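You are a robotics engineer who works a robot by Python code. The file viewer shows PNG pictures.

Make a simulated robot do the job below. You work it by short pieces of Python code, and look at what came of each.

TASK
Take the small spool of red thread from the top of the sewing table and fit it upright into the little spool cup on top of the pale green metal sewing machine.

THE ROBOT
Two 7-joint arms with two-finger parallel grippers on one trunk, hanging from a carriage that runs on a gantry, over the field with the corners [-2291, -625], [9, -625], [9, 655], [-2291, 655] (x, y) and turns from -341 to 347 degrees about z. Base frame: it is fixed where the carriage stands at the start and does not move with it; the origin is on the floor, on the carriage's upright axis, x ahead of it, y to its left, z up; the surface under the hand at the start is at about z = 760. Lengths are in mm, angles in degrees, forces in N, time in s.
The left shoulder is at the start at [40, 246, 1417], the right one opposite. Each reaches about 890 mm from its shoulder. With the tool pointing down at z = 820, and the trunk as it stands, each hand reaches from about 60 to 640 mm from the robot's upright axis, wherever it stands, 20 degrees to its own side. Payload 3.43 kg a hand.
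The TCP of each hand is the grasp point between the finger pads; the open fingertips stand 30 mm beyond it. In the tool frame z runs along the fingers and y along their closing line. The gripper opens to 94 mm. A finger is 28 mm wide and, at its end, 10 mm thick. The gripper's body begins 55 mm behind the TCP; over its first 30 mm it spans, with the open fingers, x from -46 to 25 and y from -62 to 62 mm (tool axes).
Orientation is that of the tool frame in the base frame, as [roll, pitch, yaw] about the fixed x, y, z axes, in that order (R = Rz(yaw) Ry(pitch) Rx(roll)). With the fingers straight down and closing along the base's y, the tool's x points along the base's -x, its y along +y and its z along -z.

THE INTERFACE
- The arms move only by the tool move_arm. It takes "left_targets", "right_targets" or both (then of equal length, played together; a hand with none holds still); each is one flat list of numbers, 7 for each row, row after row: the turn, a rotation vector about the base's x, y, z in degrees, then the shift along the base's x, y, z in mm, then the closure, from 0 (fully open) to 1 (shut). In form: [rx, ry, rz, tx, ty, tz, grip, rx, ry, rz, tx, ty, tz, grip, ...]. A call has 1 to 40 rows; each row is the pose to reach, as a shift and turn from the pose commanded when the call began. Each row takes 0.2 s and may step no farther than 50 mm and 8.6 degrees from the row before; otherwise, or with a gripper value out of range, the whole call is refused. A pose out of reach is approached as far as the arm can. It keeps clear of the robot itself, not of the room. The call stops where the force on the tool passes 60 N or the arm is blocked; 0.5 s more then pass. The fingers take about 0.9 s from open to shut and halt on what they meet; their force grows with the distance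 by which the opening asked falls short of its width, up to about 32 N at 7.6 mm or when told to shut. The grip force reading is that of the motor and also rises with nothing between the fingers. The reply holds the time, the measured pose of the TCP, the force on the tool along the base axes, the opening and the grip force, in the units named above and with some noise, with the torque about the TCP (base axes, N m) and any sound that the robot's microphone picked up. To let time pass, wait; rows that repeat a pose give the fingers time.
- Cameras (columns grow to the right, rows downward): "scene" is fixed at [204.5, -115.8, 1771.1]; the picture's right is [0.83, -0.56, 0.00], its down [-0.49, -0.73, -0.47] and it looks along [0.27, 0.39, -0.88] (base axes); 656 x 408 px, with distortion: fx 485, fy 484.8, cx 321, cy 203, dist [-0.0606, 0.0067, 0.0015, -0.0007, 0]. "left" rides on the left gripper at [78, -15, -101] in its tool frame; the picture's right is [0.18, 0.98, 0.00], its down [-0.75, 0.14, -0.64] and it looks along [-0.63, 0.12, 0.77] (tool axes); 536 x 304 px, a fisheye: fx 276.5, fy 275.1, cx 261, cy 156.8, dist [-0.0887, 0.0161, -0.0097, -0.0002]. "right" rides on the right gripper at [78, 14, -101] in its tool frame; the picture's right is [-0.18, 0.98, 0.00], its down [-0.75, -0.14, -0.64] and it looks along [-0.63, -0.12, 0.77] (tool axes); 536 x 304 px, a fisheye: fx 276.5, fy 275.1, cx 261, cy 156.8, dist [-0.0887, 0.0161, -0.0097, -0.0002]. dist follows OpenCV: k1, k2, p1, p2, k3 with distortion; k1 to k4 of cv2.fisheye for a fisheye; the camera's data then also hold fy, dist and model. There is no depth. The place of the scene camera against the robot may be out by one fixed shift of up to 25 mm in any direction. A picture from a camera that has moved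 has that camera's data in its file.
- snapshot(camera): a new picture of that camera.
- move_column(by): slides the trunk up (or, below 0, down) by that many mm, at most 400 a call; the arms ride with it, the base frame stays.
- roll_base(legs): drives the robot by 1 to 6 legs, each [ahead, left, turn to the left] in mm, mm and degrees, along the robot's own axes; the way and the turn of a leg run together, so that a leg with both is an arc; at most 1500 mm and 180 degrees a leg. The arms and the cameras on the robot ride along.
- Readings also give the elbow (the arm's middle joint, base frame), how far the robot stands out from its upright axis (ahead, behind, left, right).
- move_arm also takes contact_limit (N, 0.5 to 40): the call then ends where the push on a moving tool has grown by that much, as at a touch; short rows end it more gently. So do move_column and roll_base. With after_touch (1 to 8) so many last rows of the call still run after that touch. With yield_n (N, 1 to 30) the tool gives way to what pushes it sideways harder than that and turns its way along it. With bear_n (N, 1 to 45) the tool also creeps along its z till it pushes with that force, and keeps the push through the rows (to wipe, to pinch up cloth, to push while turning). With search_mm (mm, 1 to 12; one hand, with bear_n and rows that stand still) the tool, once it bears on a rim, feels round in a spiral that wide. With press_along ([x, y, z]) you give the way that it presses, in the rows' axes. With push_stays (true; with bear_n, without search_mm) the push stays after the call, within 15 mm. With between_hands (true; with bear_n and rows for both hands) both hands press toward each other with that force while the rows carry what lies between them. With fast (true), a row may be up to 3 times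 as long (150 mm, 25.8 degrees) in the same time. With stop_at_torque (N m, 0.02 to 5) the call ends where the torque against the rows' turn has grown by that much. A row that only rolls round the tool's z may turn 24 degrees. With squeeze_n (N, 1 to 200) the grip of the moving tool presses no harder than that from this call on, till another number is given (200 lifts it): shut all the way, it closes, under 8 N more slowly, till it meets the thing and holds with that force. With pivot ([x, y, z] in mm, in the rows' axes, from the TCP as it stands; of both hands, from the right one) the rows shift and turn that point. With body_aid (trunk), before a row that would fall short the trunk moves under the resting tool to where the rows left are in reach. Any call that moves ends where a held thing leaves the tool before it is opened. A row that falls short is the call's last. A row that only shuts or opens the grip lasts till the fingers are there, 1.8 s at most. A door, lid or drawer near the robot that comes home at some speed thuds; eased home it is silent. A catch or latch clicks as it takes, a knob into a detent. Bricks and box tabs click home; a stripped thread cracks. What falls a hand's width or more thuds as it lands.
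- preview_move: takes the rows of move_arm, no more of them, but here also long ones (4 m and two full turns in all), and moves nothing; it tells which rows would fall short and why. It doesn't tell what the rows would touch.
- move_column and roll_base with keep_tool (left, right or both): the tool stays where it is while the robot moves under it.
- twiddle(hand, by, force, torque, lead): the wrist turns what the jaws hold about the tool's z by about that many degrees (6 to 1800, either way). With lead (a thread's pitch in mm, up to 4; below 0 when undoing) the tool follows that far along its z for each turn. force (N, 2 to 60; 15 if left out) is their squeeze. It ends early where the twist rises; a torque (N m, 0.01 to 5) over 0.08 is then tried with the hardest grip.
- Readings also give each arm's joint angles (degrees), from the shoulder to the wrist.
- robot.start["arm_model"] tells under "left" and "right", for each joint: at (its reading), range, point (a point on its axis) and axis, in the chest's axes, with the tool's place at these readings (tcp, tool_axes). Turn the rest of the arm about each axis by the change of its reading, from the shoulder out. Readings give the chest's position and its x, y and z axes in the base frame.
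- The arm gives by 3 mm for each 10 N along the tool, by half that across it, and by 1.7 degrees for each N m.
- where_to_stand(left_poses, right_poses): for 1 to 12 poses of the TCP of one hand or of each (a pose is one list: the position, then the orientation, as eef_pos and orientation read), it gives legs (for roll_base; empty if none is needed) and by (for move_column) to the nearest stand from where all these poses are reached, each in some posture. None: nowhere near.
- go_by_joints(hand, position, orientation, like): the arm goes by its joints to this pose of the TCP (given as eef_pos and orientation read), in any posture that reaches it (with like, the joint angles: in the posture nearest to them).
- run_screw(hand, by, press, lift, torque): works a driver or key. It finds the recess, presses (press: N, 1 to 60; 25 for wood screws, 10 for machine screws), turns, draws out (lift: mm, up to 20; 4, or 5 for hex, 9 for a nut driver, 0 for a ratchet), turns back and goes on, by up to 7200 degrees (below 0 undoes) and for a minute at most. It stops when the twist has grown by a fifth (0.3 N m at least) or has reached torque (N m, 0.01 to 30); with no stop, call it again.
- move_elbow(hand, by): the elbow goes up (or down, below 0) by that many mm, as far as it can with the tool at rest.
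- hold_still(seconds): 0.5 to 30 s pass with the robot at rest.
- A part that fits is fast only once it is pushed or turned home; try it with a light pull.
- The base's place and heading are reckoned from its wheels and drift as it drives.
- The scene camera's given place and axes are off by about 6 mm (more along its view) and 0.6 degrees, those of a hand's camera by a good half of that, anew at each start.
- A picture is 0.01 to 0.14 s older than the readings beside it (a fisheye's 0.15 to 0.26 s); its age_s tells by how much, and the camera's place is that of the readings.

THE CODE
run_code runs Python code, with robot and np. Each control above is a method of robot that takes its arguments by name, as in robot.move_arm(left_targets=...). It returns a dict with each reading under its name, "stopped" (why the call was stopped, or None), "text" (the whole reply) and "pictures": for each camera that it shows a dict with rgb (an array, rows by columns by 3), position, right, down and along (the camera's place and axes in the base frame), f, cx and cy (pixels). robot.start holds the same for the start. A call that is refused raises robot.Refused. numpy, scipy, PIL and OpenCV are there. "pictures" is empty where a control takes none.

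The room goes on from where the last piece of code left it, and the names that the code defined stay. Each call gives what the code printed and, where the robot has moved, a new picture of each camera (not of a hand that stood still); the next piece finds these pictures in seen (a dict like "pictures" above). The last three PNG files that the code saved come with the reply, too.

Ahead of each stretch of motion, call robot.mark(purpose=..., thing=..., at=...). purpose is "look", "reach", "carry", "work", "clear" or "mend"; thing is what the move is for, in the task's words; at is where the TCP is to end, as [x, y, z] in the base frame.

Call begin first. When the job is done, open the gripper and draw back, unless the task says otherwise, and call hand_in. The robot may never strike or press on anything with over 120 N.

Request:
begin()

```text
The code runs in /workdir/runs/start0.
t: 0.0
left_eef_pos: [406.6, 346.7, 1305.4]
left_orientation: [-180.0, 0.0, -180.0]
left_force: [1.5, -0.4, 1.0]
left_torque: [0.02, 0.0, 0.06]
left_finger_gap: 94.1
left_finger_force: 0.1
left_joint angles: [-22.1, 131.2, 29.8, 119.4, -70.4, 32.8, 143.9]
left_elbow: [154.2, 489.7, 1623.7]
right_eef_pos: [525.4, -95.0, 999.4]
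right_orientation: [-180.0, 0.0, -180.0]
right_force: [0.1, -0.5, 0.5]
right_torque: [-0.01, -0.02, 0.01]
right_finger_gap: 94.0
right_finger_force: 0.0
right_joint angles: [20.7, -6.9, -15.0, 85.4, -3.2, -107.2, 19.5]
right_elbow: [188.4, -194.7, 1113.4]
trunk travel left (down, up): [-570.0, 211.0]
robot x, y, heading: [0.3, -0.2, 0.1]
stands out: [575.0, 94.0, 575.0, 310.0]
chest position: [-0.8, 0.1, 1416.2]
chest axes: [[1.0, 0.0, 0.0], [0.0, 1.0, 0.0], [0.0, 0.0, 1.0]]
at 0 s; pictures: scene, right, left
```

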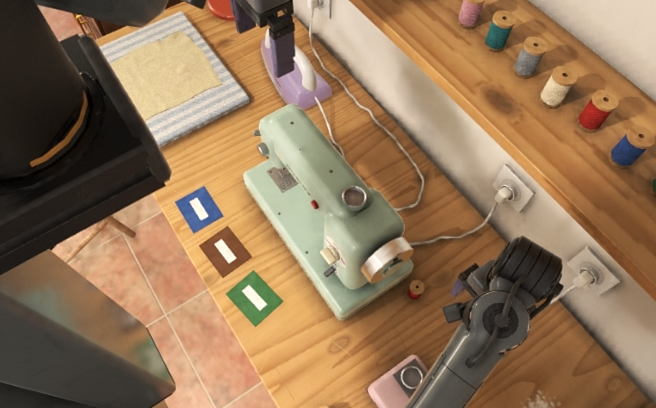

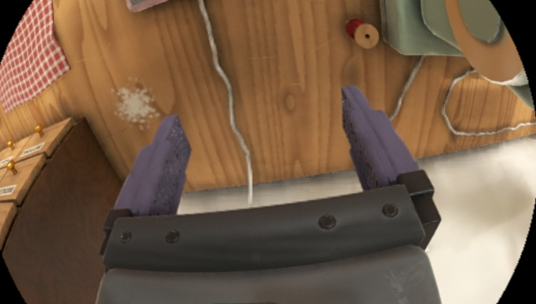

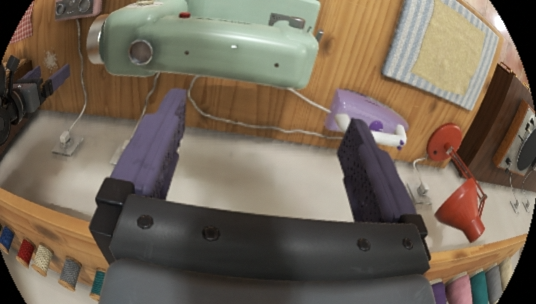

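```python
import cv2, json
from PIL import Image
S=robot.start
print(S.keys())
P=S['pictures']
for k,p in P.items():
    print(k,{a:(b if a!='rgb' else b.shape) for a,b in p.items()})
print(S['arm_model'])
def crop(p,x0,y0,x1,y1,s,name):
    im=Image.fromarray(np.asarray(p['rgb']).astype(np.uint8)).crop((x0,y0,x1,y1)).resize(((x1-x0)*s,(y1-y0)*s),Image.BICUBIC)
    im.save(name)
crop(P['scene'],300,160,460,330,6,'a.png')
crop(P['right'],320,0,420,70,10,'b.png')
crop(P['left'],70,0,220,100,7,'c.png')
```

```text
dict_keys(['stopped', 'text', 't', 'left_eef_pos', 'left_orientation', 'left_force', 'left_torque', 'left_finger_gap', 'left_finger_force', 'left_joint angles', 'left_elbow', 'right_eef_pos', 'right_orientation', 'right_force', 'right_torque', 'right_finger_gap', 'right_finger_force', 'right_joint angles', 'right_elbow', 'trunk travel left (down, up)', 'robot x, y, heading', 'stands out', 'chest position', 'chest axes', 'pictures', 'arm_model'])
scene {'position': array([ 204.5, -115.8, 1771.1]), 'right': array([ 0.8275, -0.5615,  0.    ]), 'down': array([-0.4944, -0.7286, -0.474 ]), 'along': array([ 0.2662,  0.3922, -0.8805]), 'f': 485.0, 'cx': 321.0, 'cy': 203.0, 'fy': 484.8, 'dist': array([-0.0606,  0.0067,  0.0015, -0.0007,  0.    ]), 'model': 'radial', 'age_s': 0.078, 'rgb': (408, 656, 3)}
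right {'position': array([ 448.7,  -79.9, 1102.1]), 'right': array([1.848e-01, 9.828e-01, 2.000e-04]), 'down': array([ 0.7521, -0.1416,  0.6436]), 'along': array([ 0.6326, -0.1187, -0.7654]), 'f': 276.5, 'cx': 261.0, 'cy': 156.8, 'fy': 275.1, 'dist': array([-0.0887,  0.0161, -0.0097, -0.0002]), 'model': 'fisheye', 'age_s': 0.163, 'rgb': (304, 536, 3)}
left {'position': array([ 330.9,  331.5, 1405.2]), 'right': array([-0.183 ,  0.9831,  0.0014]), 'down': array([0.7525, 0.1392, 0.6437]), 'along': array([ 0.6326,  0.1189, -0.7653]), 'f': 276.5, 'cx': 261.0, 'cy': 156.8, 'fy': 275.1, 'dist': array([-0.0887,  0.0161, -0.0097, -0.0002]), 'model': 'fisheye', 'age_s': 0.175, 'rgb': (304, 536, 3)}
{'left': {'at': [-22.12, 131.16, 29.82, 119.38, -70.45, 32.75, 143.91], 'range': [[-66.0, 170.0], [-23.0, 147.0], [-147.0, 147.0], [2.0, 144.0], [-84.0, 84.0], [-115.0, 115.0], [-172.0, 172.0]], 'point': [[40.0, 173.2, 0.0], [40.0, 246.2, 0.0], [65.2, 322.7, 62.0], [153.5, 491.0, 207.2], [373.3, 321.3, 144.4], [407.5, 346.2, 78.7], [407.5, 346.2, 23.7]], 'axis': [[0.0, -1.0, 0.0], [0.9264, 0.0, -0.3766], [-0.2478, -0.7529, -0.6097], [0.2147, 0.571, -0.7924], [-0.6794, -0.4955, -0.5411], [-0.5893, 0.8079, 0.0001], [0.0, -0.0002, 1.0]], 'slides': [False, False, False, False, False, False, False], 'tcp': [407.5, 346.2, -111.3], 'tool_axes': [[-1.0, -0.0002, 0.0], [-0.0002, 1.0, 0.0002], [0.0, 0.0002, -1.0]]}, 'right': {'at': [20.72, -6.87, -14.99, 85.36, -3.19, -107.15, 19.49], 'range': [[-66.0, 170.0], [-23.0, 147.0], [-147.0, 147.0], [2.0, 144.0], [-84.0, 84.0], [-115.0, 115.0], [-172.0, 172.0]], 'point': [[40.0, -173.2, 0.0], [40.0, -246.2, 0.0], [75.7, -234.0, -94.4], [186.9, -197.6, -303.0], [455.5, -119.3, -249.5], [525.9, -94.4, -226.5], [525.9, -94.4, -281.5]], 'axis': [[0.0, -1.0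, 0.0], [-0.9353, 0.0, -0.3539], [0.3513, 0.1197, -0.9286], [0.2828, -0.959, -0.0166], [0.278, 0.0985, -0.9555], [0.3335, -0.9427, -0.0001], [-0.0001, 0.0001, -1.0]], 'slides': [False, False, False, False, False, False, False], 'tcp': [525.9, -94.4, -416.5], 'tool_axes': [[-1.0, 0.0002, 0.0001], [0.0002, 1.0, 0.0001], [-0.0001, 0.0001, -1.0]]}}
at 0 s; pictures: a.png, b.png, c.png
```

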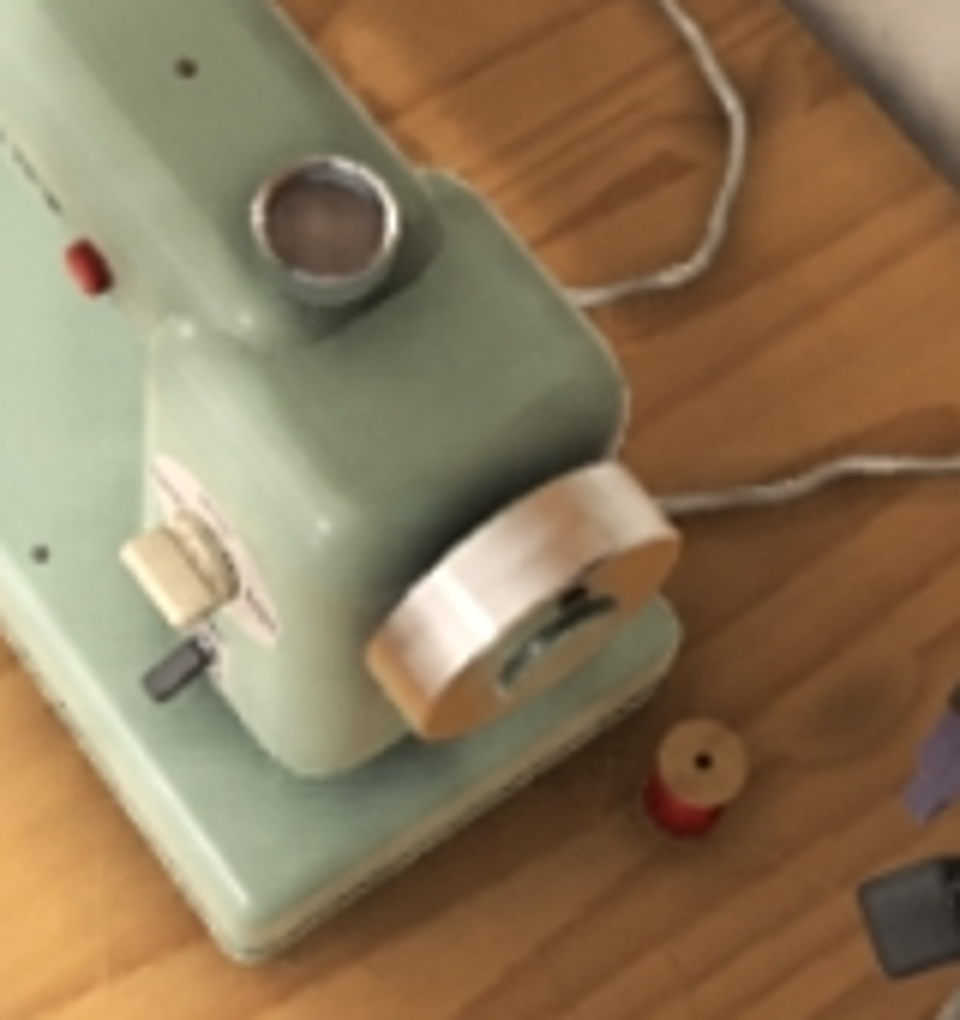

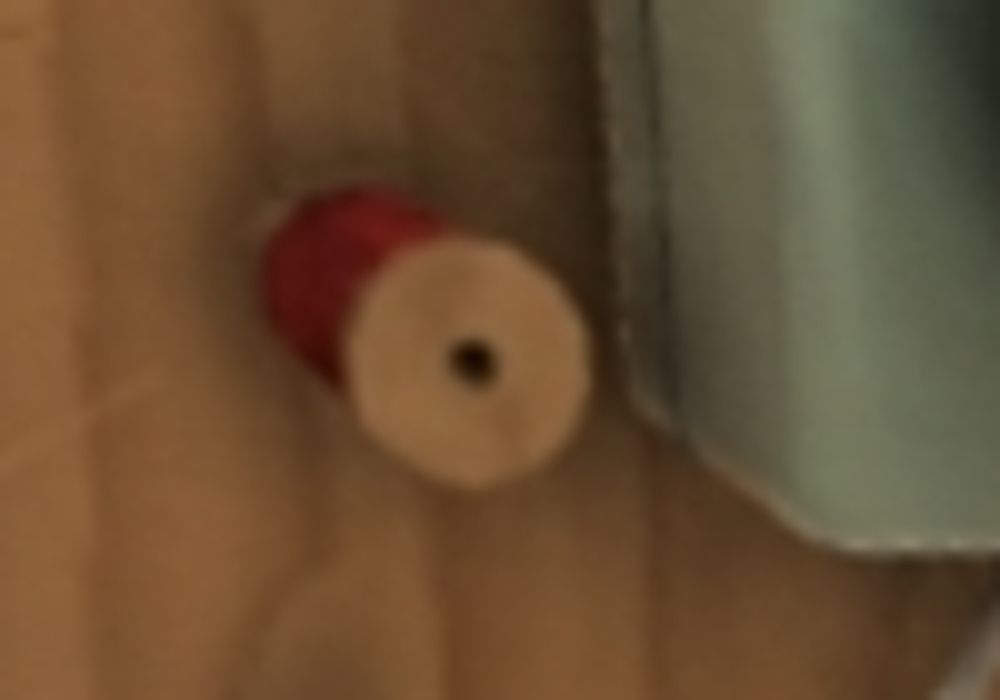

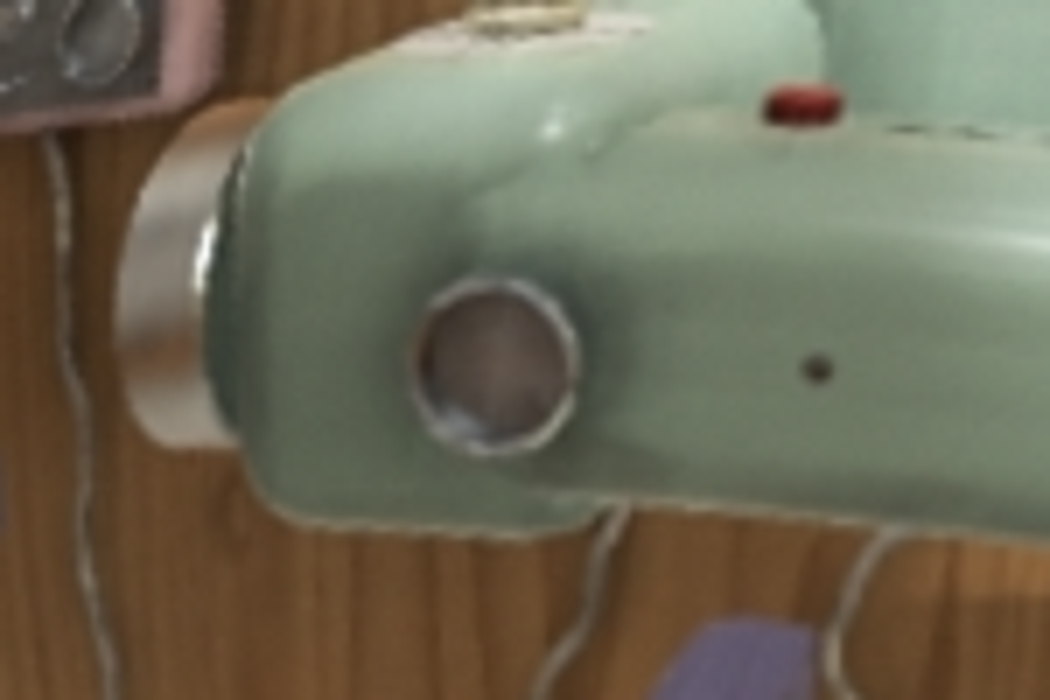

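```python
def Kof(p): return np.array([[p['f'],0,p['cx']],[0,p['fy'],p['cy']],[0,0,1.]])
def Rof(p): return np.array([p['right'],p['down'],p['along']]).T
def ray(p,u,v):
    pt=np.array([[[u,v]]],float)
    if p['model']=='fisheye': n=cv2.fisheye.undistortPoints(pt,Kof(p),np.array(p['dist'],float))[0,0]
    else: n=cv2.undistortPoints(pt,Kof(p),np.array(p['dist'],float))[0,0]
    d=Rof(p)@np.array([n[0],n[1],1]); return np.array(p['position'],float),d/np.linalg.norm(d)
def proj(p,X):
    X=np.atleast_2d(np.array(X,float)); c=(X-p['position'])@Rof(p)
    if p['model']=='fisheye':
        r=np.hypot(c[:,0],c[:,1]); th=np.arctan2(r,c[:,2]); k=p['dist']
        td=th*(1+k[0]*th**2+k[1]*th**4+k[2]*th**6+k[3]*th**8)
        return np.c_[p['f']*td*c[:,0]/r+p['cx'],p['fy']*td*c[:,1]/r+p['cy']]
    return cv2.projectPoints(c.reshape(-1,1,3),np.zeros(3),np.zeros(3),Kof(p),np.array(p['dist'],float))[0][:,0]
def onz(p,u,v,z):
    o,d=ray(p,u,v); return o+d*(z-o[2])/d[2]
def tri(obs):
    A=np.zeros((3,3));b=np.zeros(3);rs=[]
    for p,u,v in obs:
        o,d=ray(p,u,v);M=np.eye(3)-np.outer(d,d);A+=M;b+=M@o;rs.append((o,d))
    X=np.linalg.solve(A,b)
    return X.round(1),[round(float(np.linalg.norm(np.cross(X-o,d))),1) for o,d in rs]
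def c2(x,y,x0,y0,s): return x/s-.5+x0,y/s-.5+y0
sc,rt,lf=P['scene'],P['right'],P['left']
A=lambda x,y:c2(x,y,300,160,6)
B=lambda x,y:c2(x,y,320,0,10)
C=lambda x,y:c2(x,y,70,0,7)
print('spool top',tri([(sc,*A(703,762)),(rt,*B(471,361))]))
print('cup',tri([(sc,*A(325,220)),(lf,*C(495,365))]))
print('hole',tri([(sc,*A(185,68)),(lf,*C(817,369))]))
print('red',tri([(sc,*A(89,267)),(lf,*C(803,105))]))
for z in (760,790,800,810):
    print(z,onz(rt,*B(471,361),z),np.linalg.norm(onz(rt,*B(347,361),z)-onz(rt,*B(592,361),z)),onz(sc,*A(703,762),z),np.linalg.norm(onz(sc,*A(657,762),z)-onz(sc,*A(748,762),z)))
print('base',onz(rt,*B(352,275),760),onz(sc,*A(682,802),760))
for z in (1000,1030,1060):
    print(z,onz(lf,*C(495,365),z),np.linalg.norm(onz(lf,*C(410,365),z)-onz(lf,*C(580,365),z)),onz(sc,*A(325,220),z),np.linalg.norm(onz(sc,*A(250,220),z)-onz(sc,*A(401,220),z)))
Image.fromarray(sc['rgb']).resize((1640,1020),Image.BICUBIC).save('a.png')
Image.fromarray(rt['rgb']).resize((1608,912),Image.BICUBIC).save('b.png')
Image.fromarray(lf['rgb']).resize((1608,912),Image.BICUBIC).save('c.png')
```

```text
spool top (array([554.7,  42.7, 771. ]), [7.8, 7.8])
cup (array([ 466.8,  181.9, 1055.5]), [6.6, 6.6])
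hole (array([ 466.5,  250.1, 1046.2]), [6.5, 6.5])
red (array([ 418.3,  230.7, 1004.7]), [6.7, 6.7])
760 [550.09425791  43.49959669 760.        ] 36.50023002540734 [566.60698361  47.11789561 760.        ] 33.14620257145542
790 [541.20262466  32.67823481 790.        ] 33.29939137950784 [555.86303197  42.28401482 790.        ] 32.16273300648281
800 [538.2387469   29.07111418 800.        ] 32.232445164207995 [552.28171475  40.67272122 800.        ] 31.834909818158803
810 [535.27486915  25.46399355 810.        ] 31.16549894890818 [548.70039754  39.06142762 810.        ] 31.50708662983459
base [536.85315748  27.16672328 760.        ] [550.78976344  39.74756016 760.        ]
1000 [ 480.13096109  159.38865065 1000.        ] 46.16171914931815 [ 494.77185892  205.98011205 1000.        ] 45.84748571196855
1030 [ 469.08227197  172.1313468  1030.        ] 42.744020298184005 [ 483.4786988   193.46110886 1030.        ] 44.06376820274921
1060 [ 458.03358284  184.87404295 1060.        ] 39.32632144704989 [ 472.18553868  180.94210567 1060.        ] 42.280050693529816
at 0 s; pictures: a.png, b.png, c.png
```

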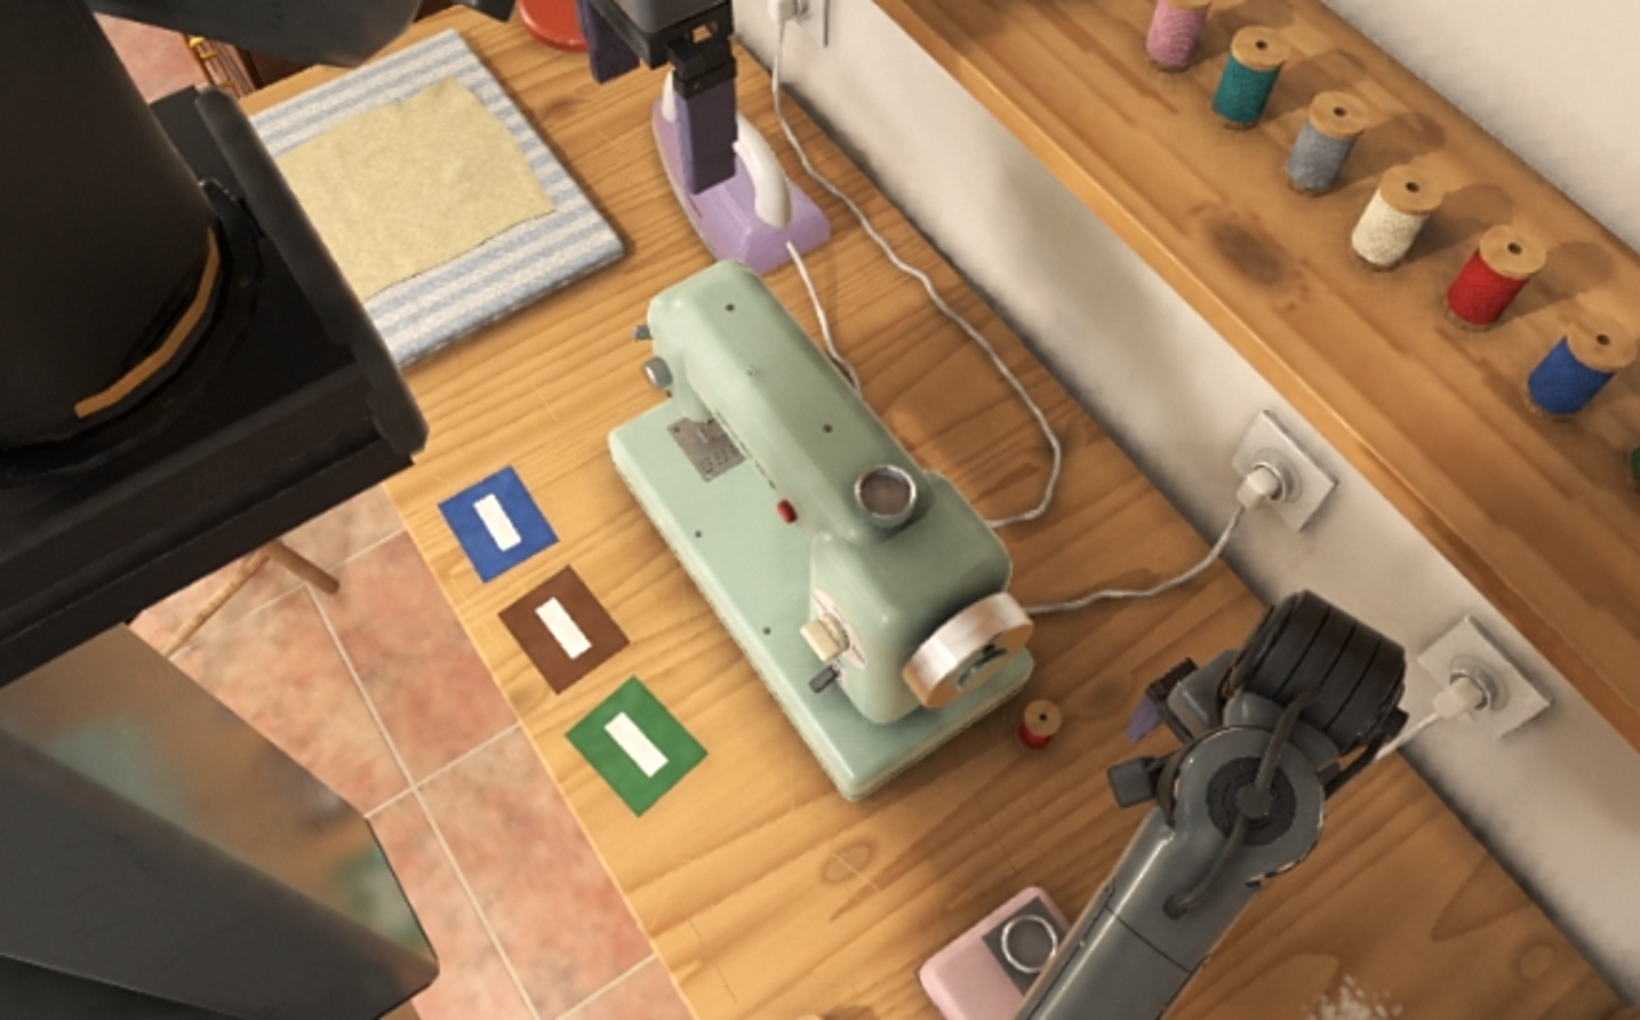

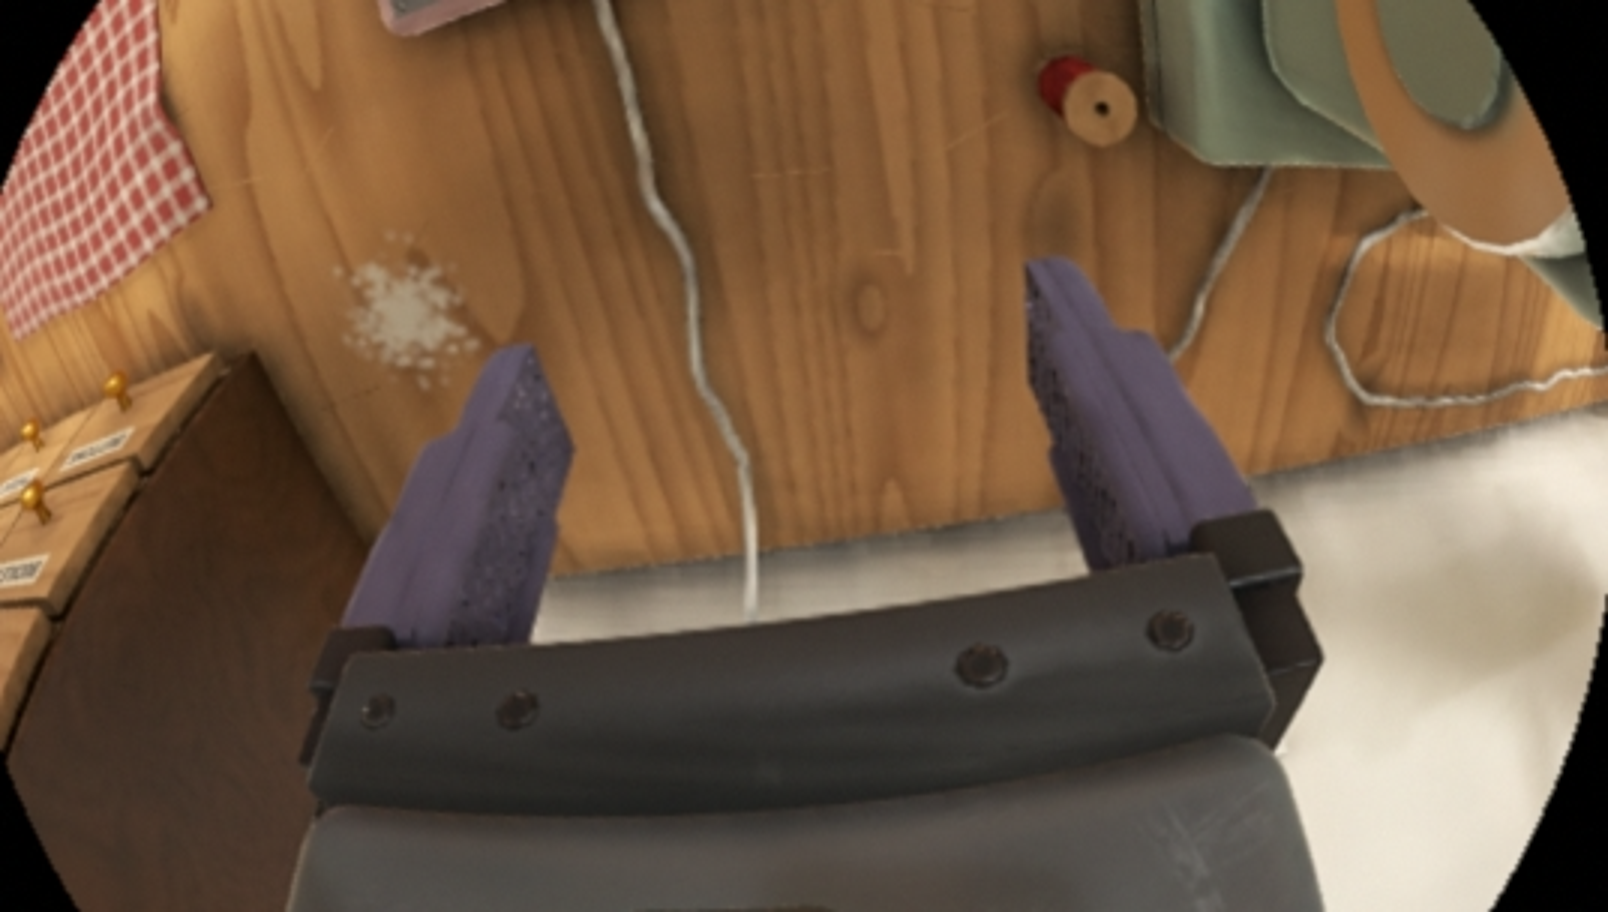

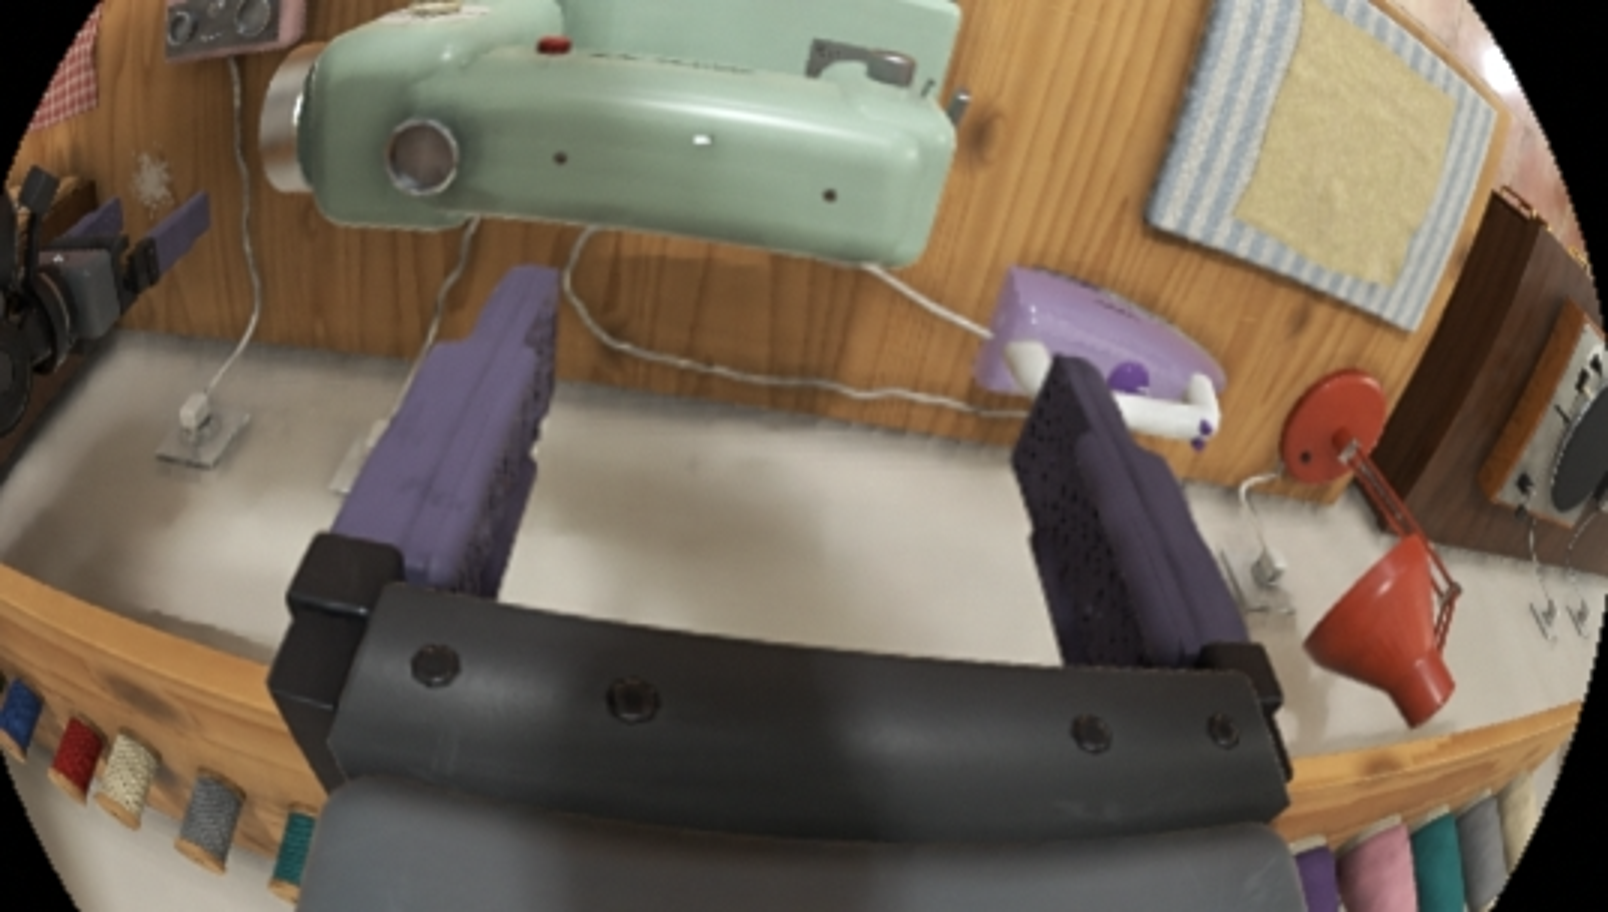

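```python
def avg(cam,n=6):
    ps=[robot.snapshot(camera=cam)['pictures'][cam] for _ in range(n)]
    p=dict(ps[-1]); p['rgb']=np.mean([q['rgb'].astype(float) for q in ps],0)
    for k in ('position','right','down','along'): p[k]=np.mean([q[k] for q in ps],0)
    return p
sc0,rt0,lf0=avg('scene'),avg('right'),avg('left')
print(rt0['position'],lf0['position'])
crop(sc0,330,175,380,225,18,'a.png')
crop(sc0,395,270,435,310,20,'b.png')
crop(lf0,115,27,165,77,18,'c.png')
```

```text
[ 448.7  -79.9 1102.1] [ 330.9  331.5 1405.2]
at 0 s; pictures: a.png, b.png, c.png
```

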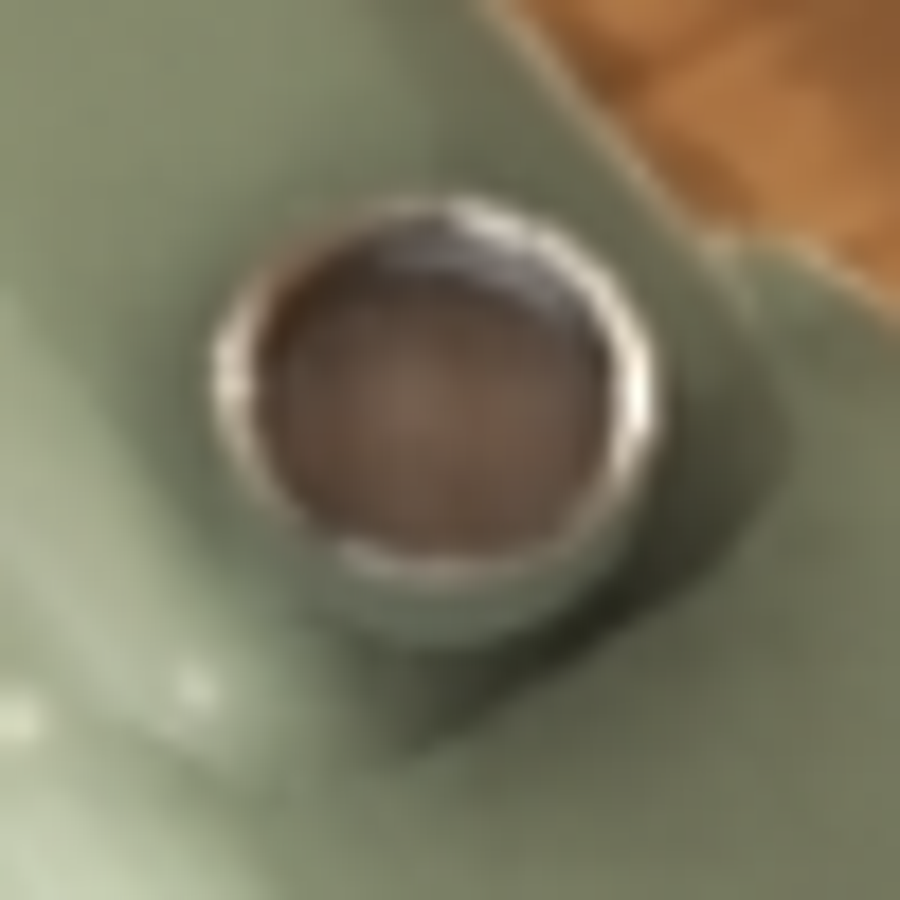

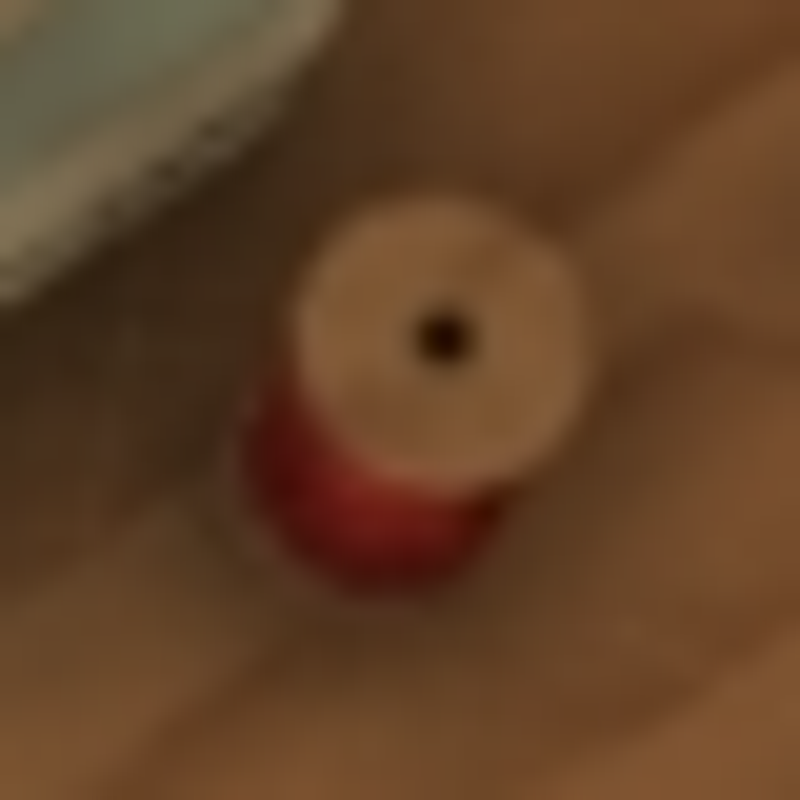

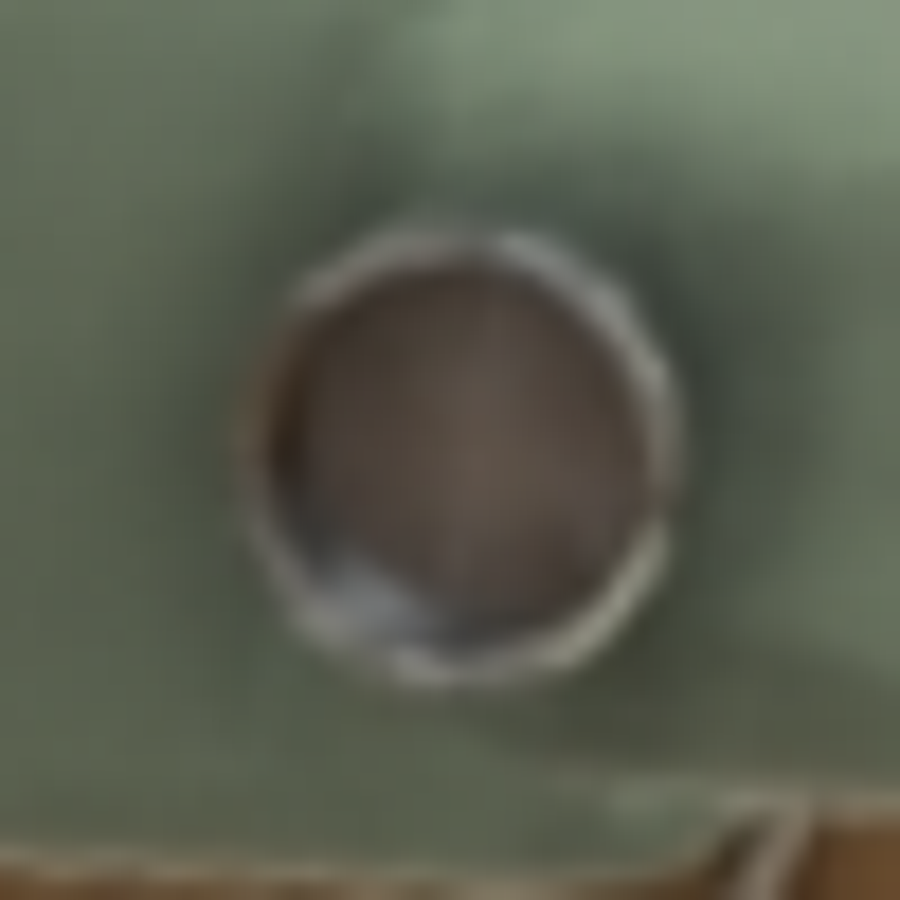

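```python
crop(sc0,220,80,500,340,5,'a.png')
crop(rt0,330,0,536,150,7,'b.png')
crop(lf0,0,0,330,170,5,'c.png')
```

```text
at 0 s; pictures: a.png, b.png, c.png
```

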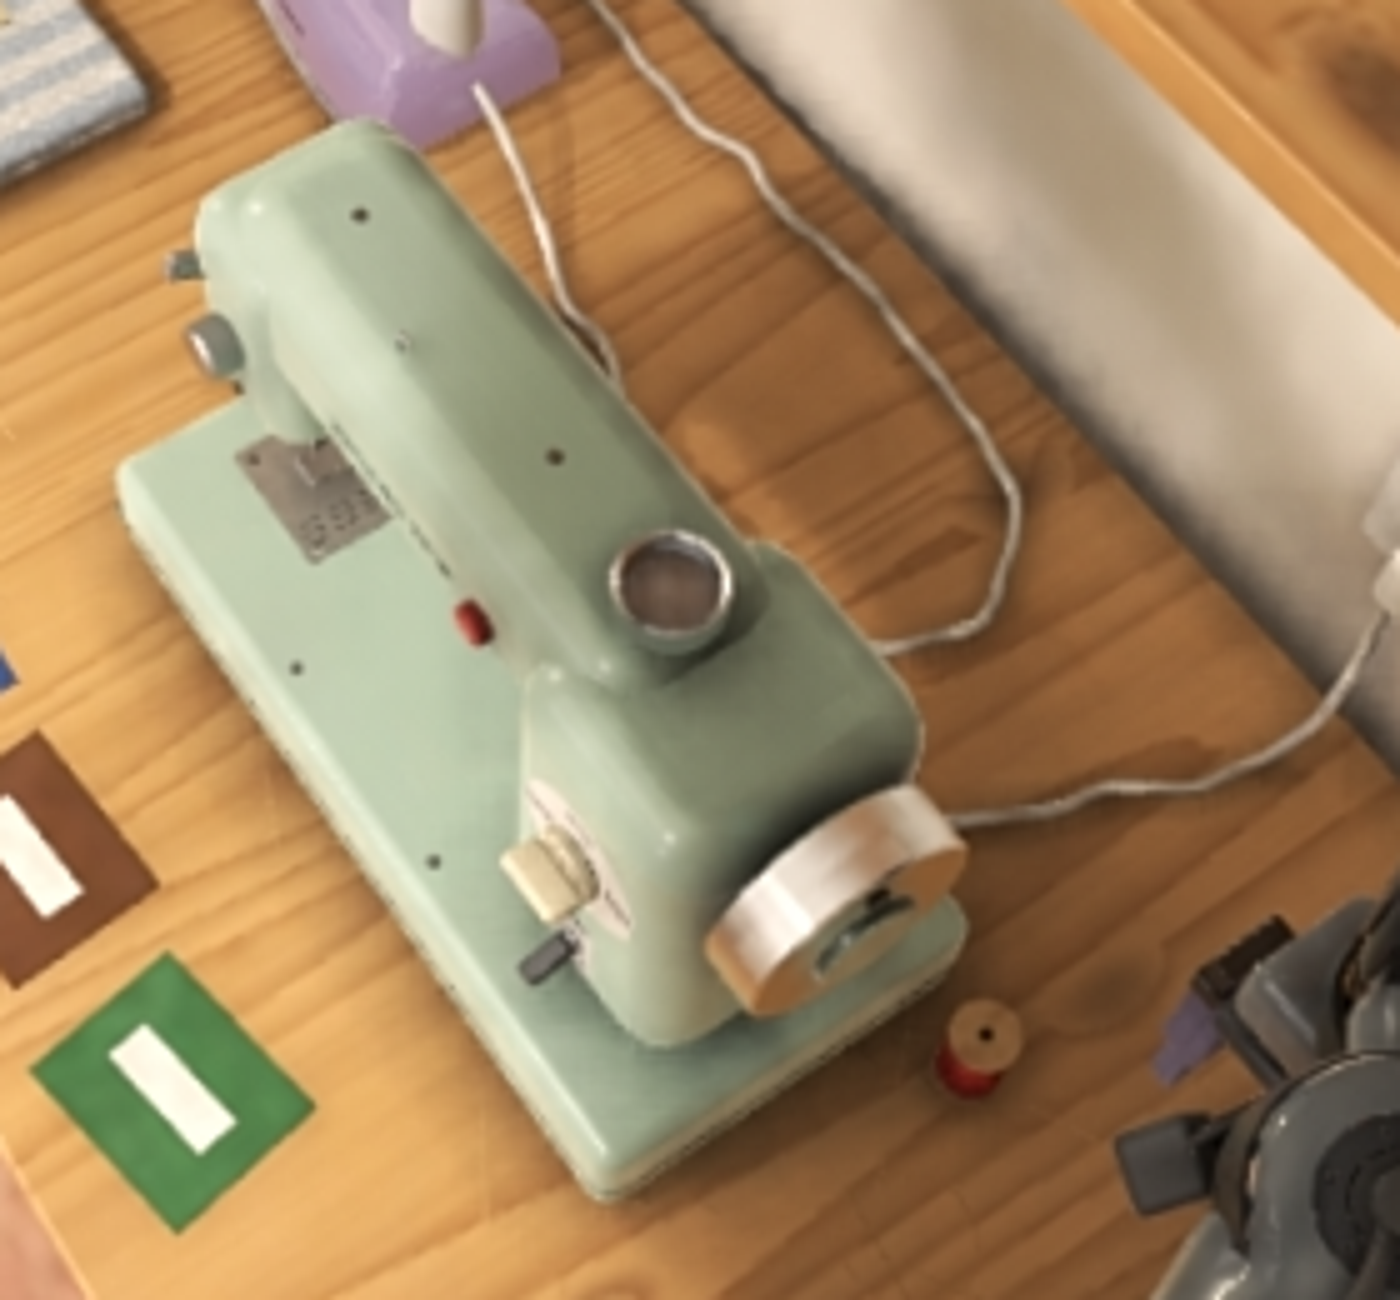

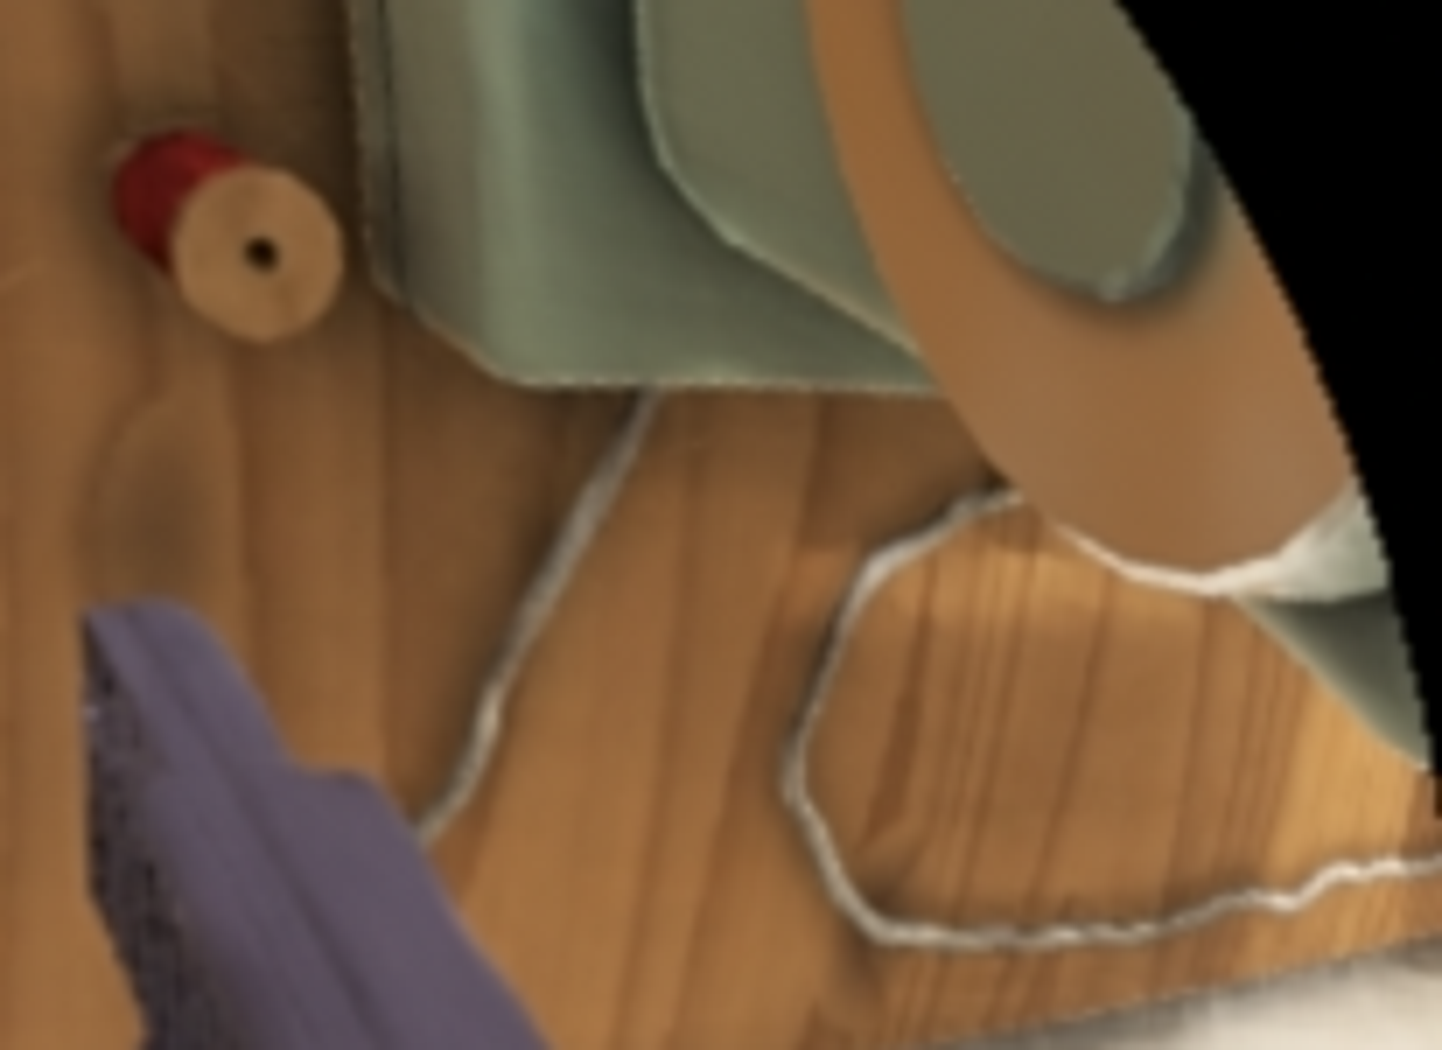

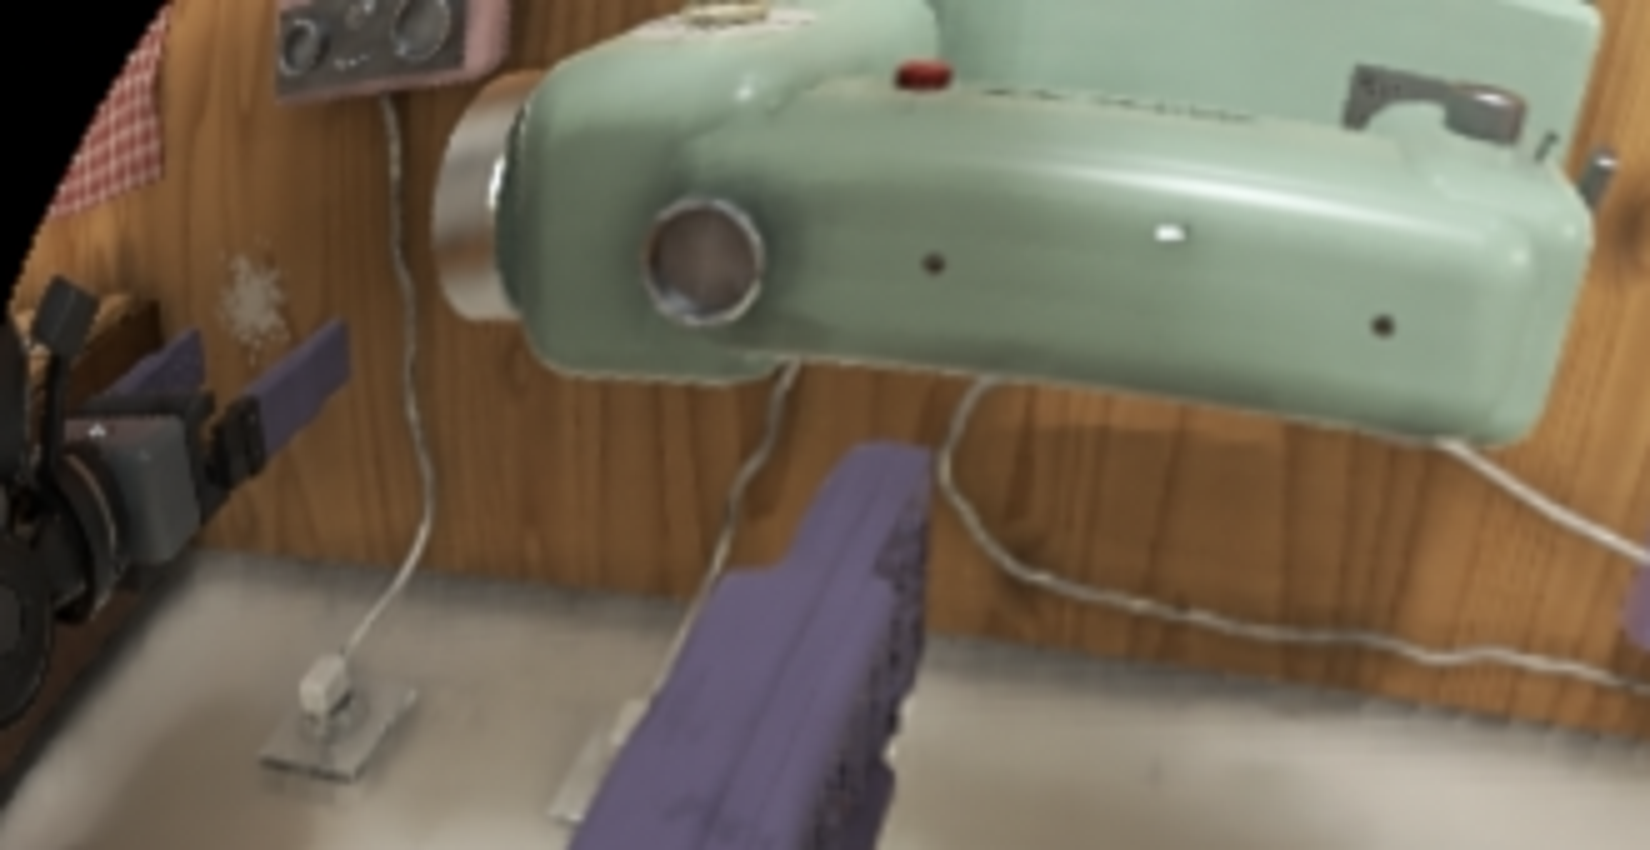

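```python
from scipy.optimize import least_squares
from scipy.spatial.transform import Rotation as Rot
A=lambda x,y:c2(x,y,220,80,5); B=lambda x,y:c2(x,y,330,0,7); C=lambda x,y:c2(x,y,0,0,5)
A2=lambda x,y:c2(x,y,0,0,2.5); B3=lambda x,y:c2(x,y,0,0,3)
views={'s':('scene',sc0),'r':('right',rt0),'l':('left',lf0)}
F={ # name: ({view:(uv)}, sigma, zprior)
'spool':({'s':c2(444,338,395,270,20),'r':B(260,253)},.3,None),
'cup':({'s':c2(434,390,330,175,18),'l':c2(460,455,115,27,18)},.3,None),
'h1':({'s':A(555,457),'l':C(933,264)},.3,None),
'h2':({'s':A(360,215),'l':C(1382,326)},.3,None),
'red':({'s':A(474,622),'l':C(923,75)},.7,None),
'plate':({'s':A(312,566),'l':C(1354,65)},.7,None),
'knot':({'s':A(1115,990),'r':B(155,510)},1.5,760),
'bend':({'s':A(1016,495),'r':B(880,935),'l':C(1015,572)},1.5,763),
'bend2':({'s':A(980,625),'r':B(792,780),'l':C(945,475)},1.5,None),
'kink':({'s':A(745,153),'r':B(1290,903),'l':C(1435,660)},1.5,None),
'powder':({'r':B3(405,315),'l':C(253,297)},1.5,760),
'cloth':({'r':B3(212,205),'l':C(163,177)},1,761),
'pad':({'s':A2(455,30),'l':B3(1412,330)},1.5,None),
'sock':({'s':A2(1550,706),'l':C(262,762)},1,None),
'sock2':({'s':A2(1470,617),'l':C(353,779)},1,None),
}
def adj(p,c):
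    q=dict(p); R=Rof(p); R2=R@Rot.from_rotvec(c[3:6],degrees=True).as_matrix()
    q['position']=np.array(p['position'])+R@c[:3]; q['right'],q['down'],q['along']=R2.T
    return q
cams=['scene','right','left']
def BA(F,views,extra=None):
    names=list(F)
    X0=[tri([(views[v][1],*uv) for v,uv in F[n][0].items()])[0] for n in names]
    def res(x):
        cc={c:x[6*i:6*i+6] for i,c in enumerate(cams)}; X=x[19:].reshape(-1,3); r=[x[18]/3]
        r+=list(cc['scene']/[14,14,16,.45,.45,.45])+list(cc['right']/[2,2,3,.25,.25,.25])+list(cc['left']/[2,2,3,.25,.25,.25])
        V={v:adj(p,cc[c]) for v,(c,p) in views.items()}
        for n,Xi in zip(names,X):
            o,s,z=F[n]
            for v,uv in o.items(): r+=list((proj(V[v],Xi)[0]-uv)/s)
            if z: r.append((Xi[2]-z-x[18])/1)
        if extra: r+=extra(V,dict(zip(names,X)),cc)
        return np.array(r)
    s=least_squares(res,np.r_[np.zeros(19),np.ravel(X0)],loss='soft_l1')
    cov=np.sqrt(np.diag(np.linalg.inv(s.jac.T@s.jac)))
    cc={c:s.x[6*i:6*i+6] for i,c in enumerate(cams)}
    for c in cams: print(c,cc[c].round(2))
    V={v:adj(p,cc[c]) for v,(c,p) in views.items()}
    X=dict(zip(names,s.x[19:].reshape(-1,3)))
    for i,n in enumerate(names): print(n,X[n].round(1),cov[19+3*i:22+3*i].round(1),{v:(proj(V[v],X[n])[0]-uv).round(1).tolist() for v,uv in F[n][0].items()})
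    print('dz',s.x[18],'cost',s.cost)
    return cc,V,X
cc,V,X=BA(F,views,lambda V,X,cc:[(X['h1'][2]-X['h2'][2])/.5])
# hand wheel
print('wheel outer face')
for y in (60,70,80):
    def ony(p,u,v):
        o,d=ray(p,u,v); return (o+d*(y-o[1])/d[1]).round()
    print(y,ony(V['s'],*A(755,1005)),ony(V['s'],*A(965,850)),ony(V['r'],*B(1200,575)),ony(V['l'],*C(432,215)),ony(V['l'],*C(465,318)))
print('base corners',onz(V['s'],*A(605,1200),760),onz(V['r'],*B(375,280),760),onz(V['r'],*B(350,0),760))
print('wall',onz(V['s'],*A(1000,340),760),onz(V['r'],*B3(900,535),760))
for z in (1200,1250,1300): print('shelf',z,onz(V['s'],*A2(1300,370),z),onz(V['l'],*B3(100,615),z))
```

```text
scene [-7.54 11.3  -7.94 -0.15  0.08  0.02]
right [0.69 0.02 0.23 0.02 0.04 0.04]
left [-0.54  0.12 -0.55  0.02 -0.08 -0.08]
spool [539.6  31.3 796.5] [ 5.4  6.1 16. ] {'s': [-0.0, 0.0], 'r': [0.0, 0.0]}
cup [ 463.2  177.4 1046.8] [2.8 2.6 4.9] {'s': [0.0, -0.0], 'l': [0.0, -0.0]}
h1 [ 463.4  246.8 1036.1] [2.8 2.2 5.3] {'s': [-0.0, -0.0], 'l': [-0.0, -0.0]}
h2 [ 463.8  377.  1036.1] [2.9 2.4 5.4] {'s': [-0.0, 0.0], 'l': [0.0, 0.0]}
red [414.4 227.1 992.5] [2.7 2.5 6. ] {'s': [-0.2, 0.1], 'l': [-0.0, 0.2]}
plate [419.4 367.  824.2] [3.1 3.1 8.4] {'s': [0.2, -0.1], 'l': [0.1, -0.2]}
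knot [606.9  19.7 759.5] [4.4 3.4 3. ] {'s': [-1.8, 1.9], 'r': [0.2, 1.5]}
bend [739.3 241.4 762.5] [4.1 3.8 3. ] {'s': [-0.1, -0.5], 'r': [-0.1, -0.2], 'l': [-0.4, 0.0]}
bend2 [685.3 197.4 758.4] [5.3 4.2 7. ] {'s': [1.3, -1.6], 'r': [0.1, -1.5], 'l': [-0.4, -0.1]}
kink [757.9 484.7 759.1] [6.7 6.2 8.6] {'s': [0.2, 0.1], 'r': [0.1, 0.1], 'l': [0.2, -0.1]}
powder [ 591.3 -303.1  759.5] [3.9 4.7 3. ] {'r': [-0.0, -0.5], 'l': [-0.2, 1.2]}
cloth [ 489.7 -398.   760.5] [3.2 5.3 3. ] {'r': [-0.0, -0.1], 'l': [-0.0, 0.3]}
pad [ 491.8 1017.8  839.1] [ 60.5 240.4 197.9] {'s': [0.0, 0.0], 'l': [0.1, 0.0]}
sock [ 801.8 -197.8  943.3] [7.3 5.4 7.4] {'s': [0.3, -0.4], 'l': [-0.1, -1.1]}
sock2 [ 802.1 -115.7  946.9] [7.  4.6 6.9] {'s': [-0.1, 0.2], 'l': [0.0, 0.3]}
dz -0.4653305608098226 cost 5.10692286319516
wheel outer face
60 [421.  60. 959.] [513.  60. 977.] [505.  60. 995.] [ 453.   60. 1027.] [ 501.   60. 1008.]
70 [434.  70. 915.] [530.  70. 933.] [509.  70. 987.] [ 449.   70. 1041.] [ 494.   70. 1023.]
80 [446.  80. 870.] [548.  80. 890.] [514.  80. 979.] [ 444.   80. 1055.] [ 488.   80. 1037.]
base corners [373.80670776  71.43481321 760.        ] [556.87667934  69.49745101 760.        ] [497.26688908  68.22890349 760.        ]
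wall [792.45895446 316.18539217 760.        ] [791.35520353 -74.78283508 760.        ]
shelf 1200 [ 652.23472262   44.22885753 1200.        ] [ 694.92601095  -37.10607043 1200.        ]
shelf 1250 [ 611.93002411   29.63709902 1250.        ] [ 606.40011084   52.35315236 1250.        ]
shelf 1300 [ 571.6253256    15.04534051 1300.        ] [ 517.87421073  141.81237516 1300.        ]
at 0 s; pictures: none, as the robot has not moved
```

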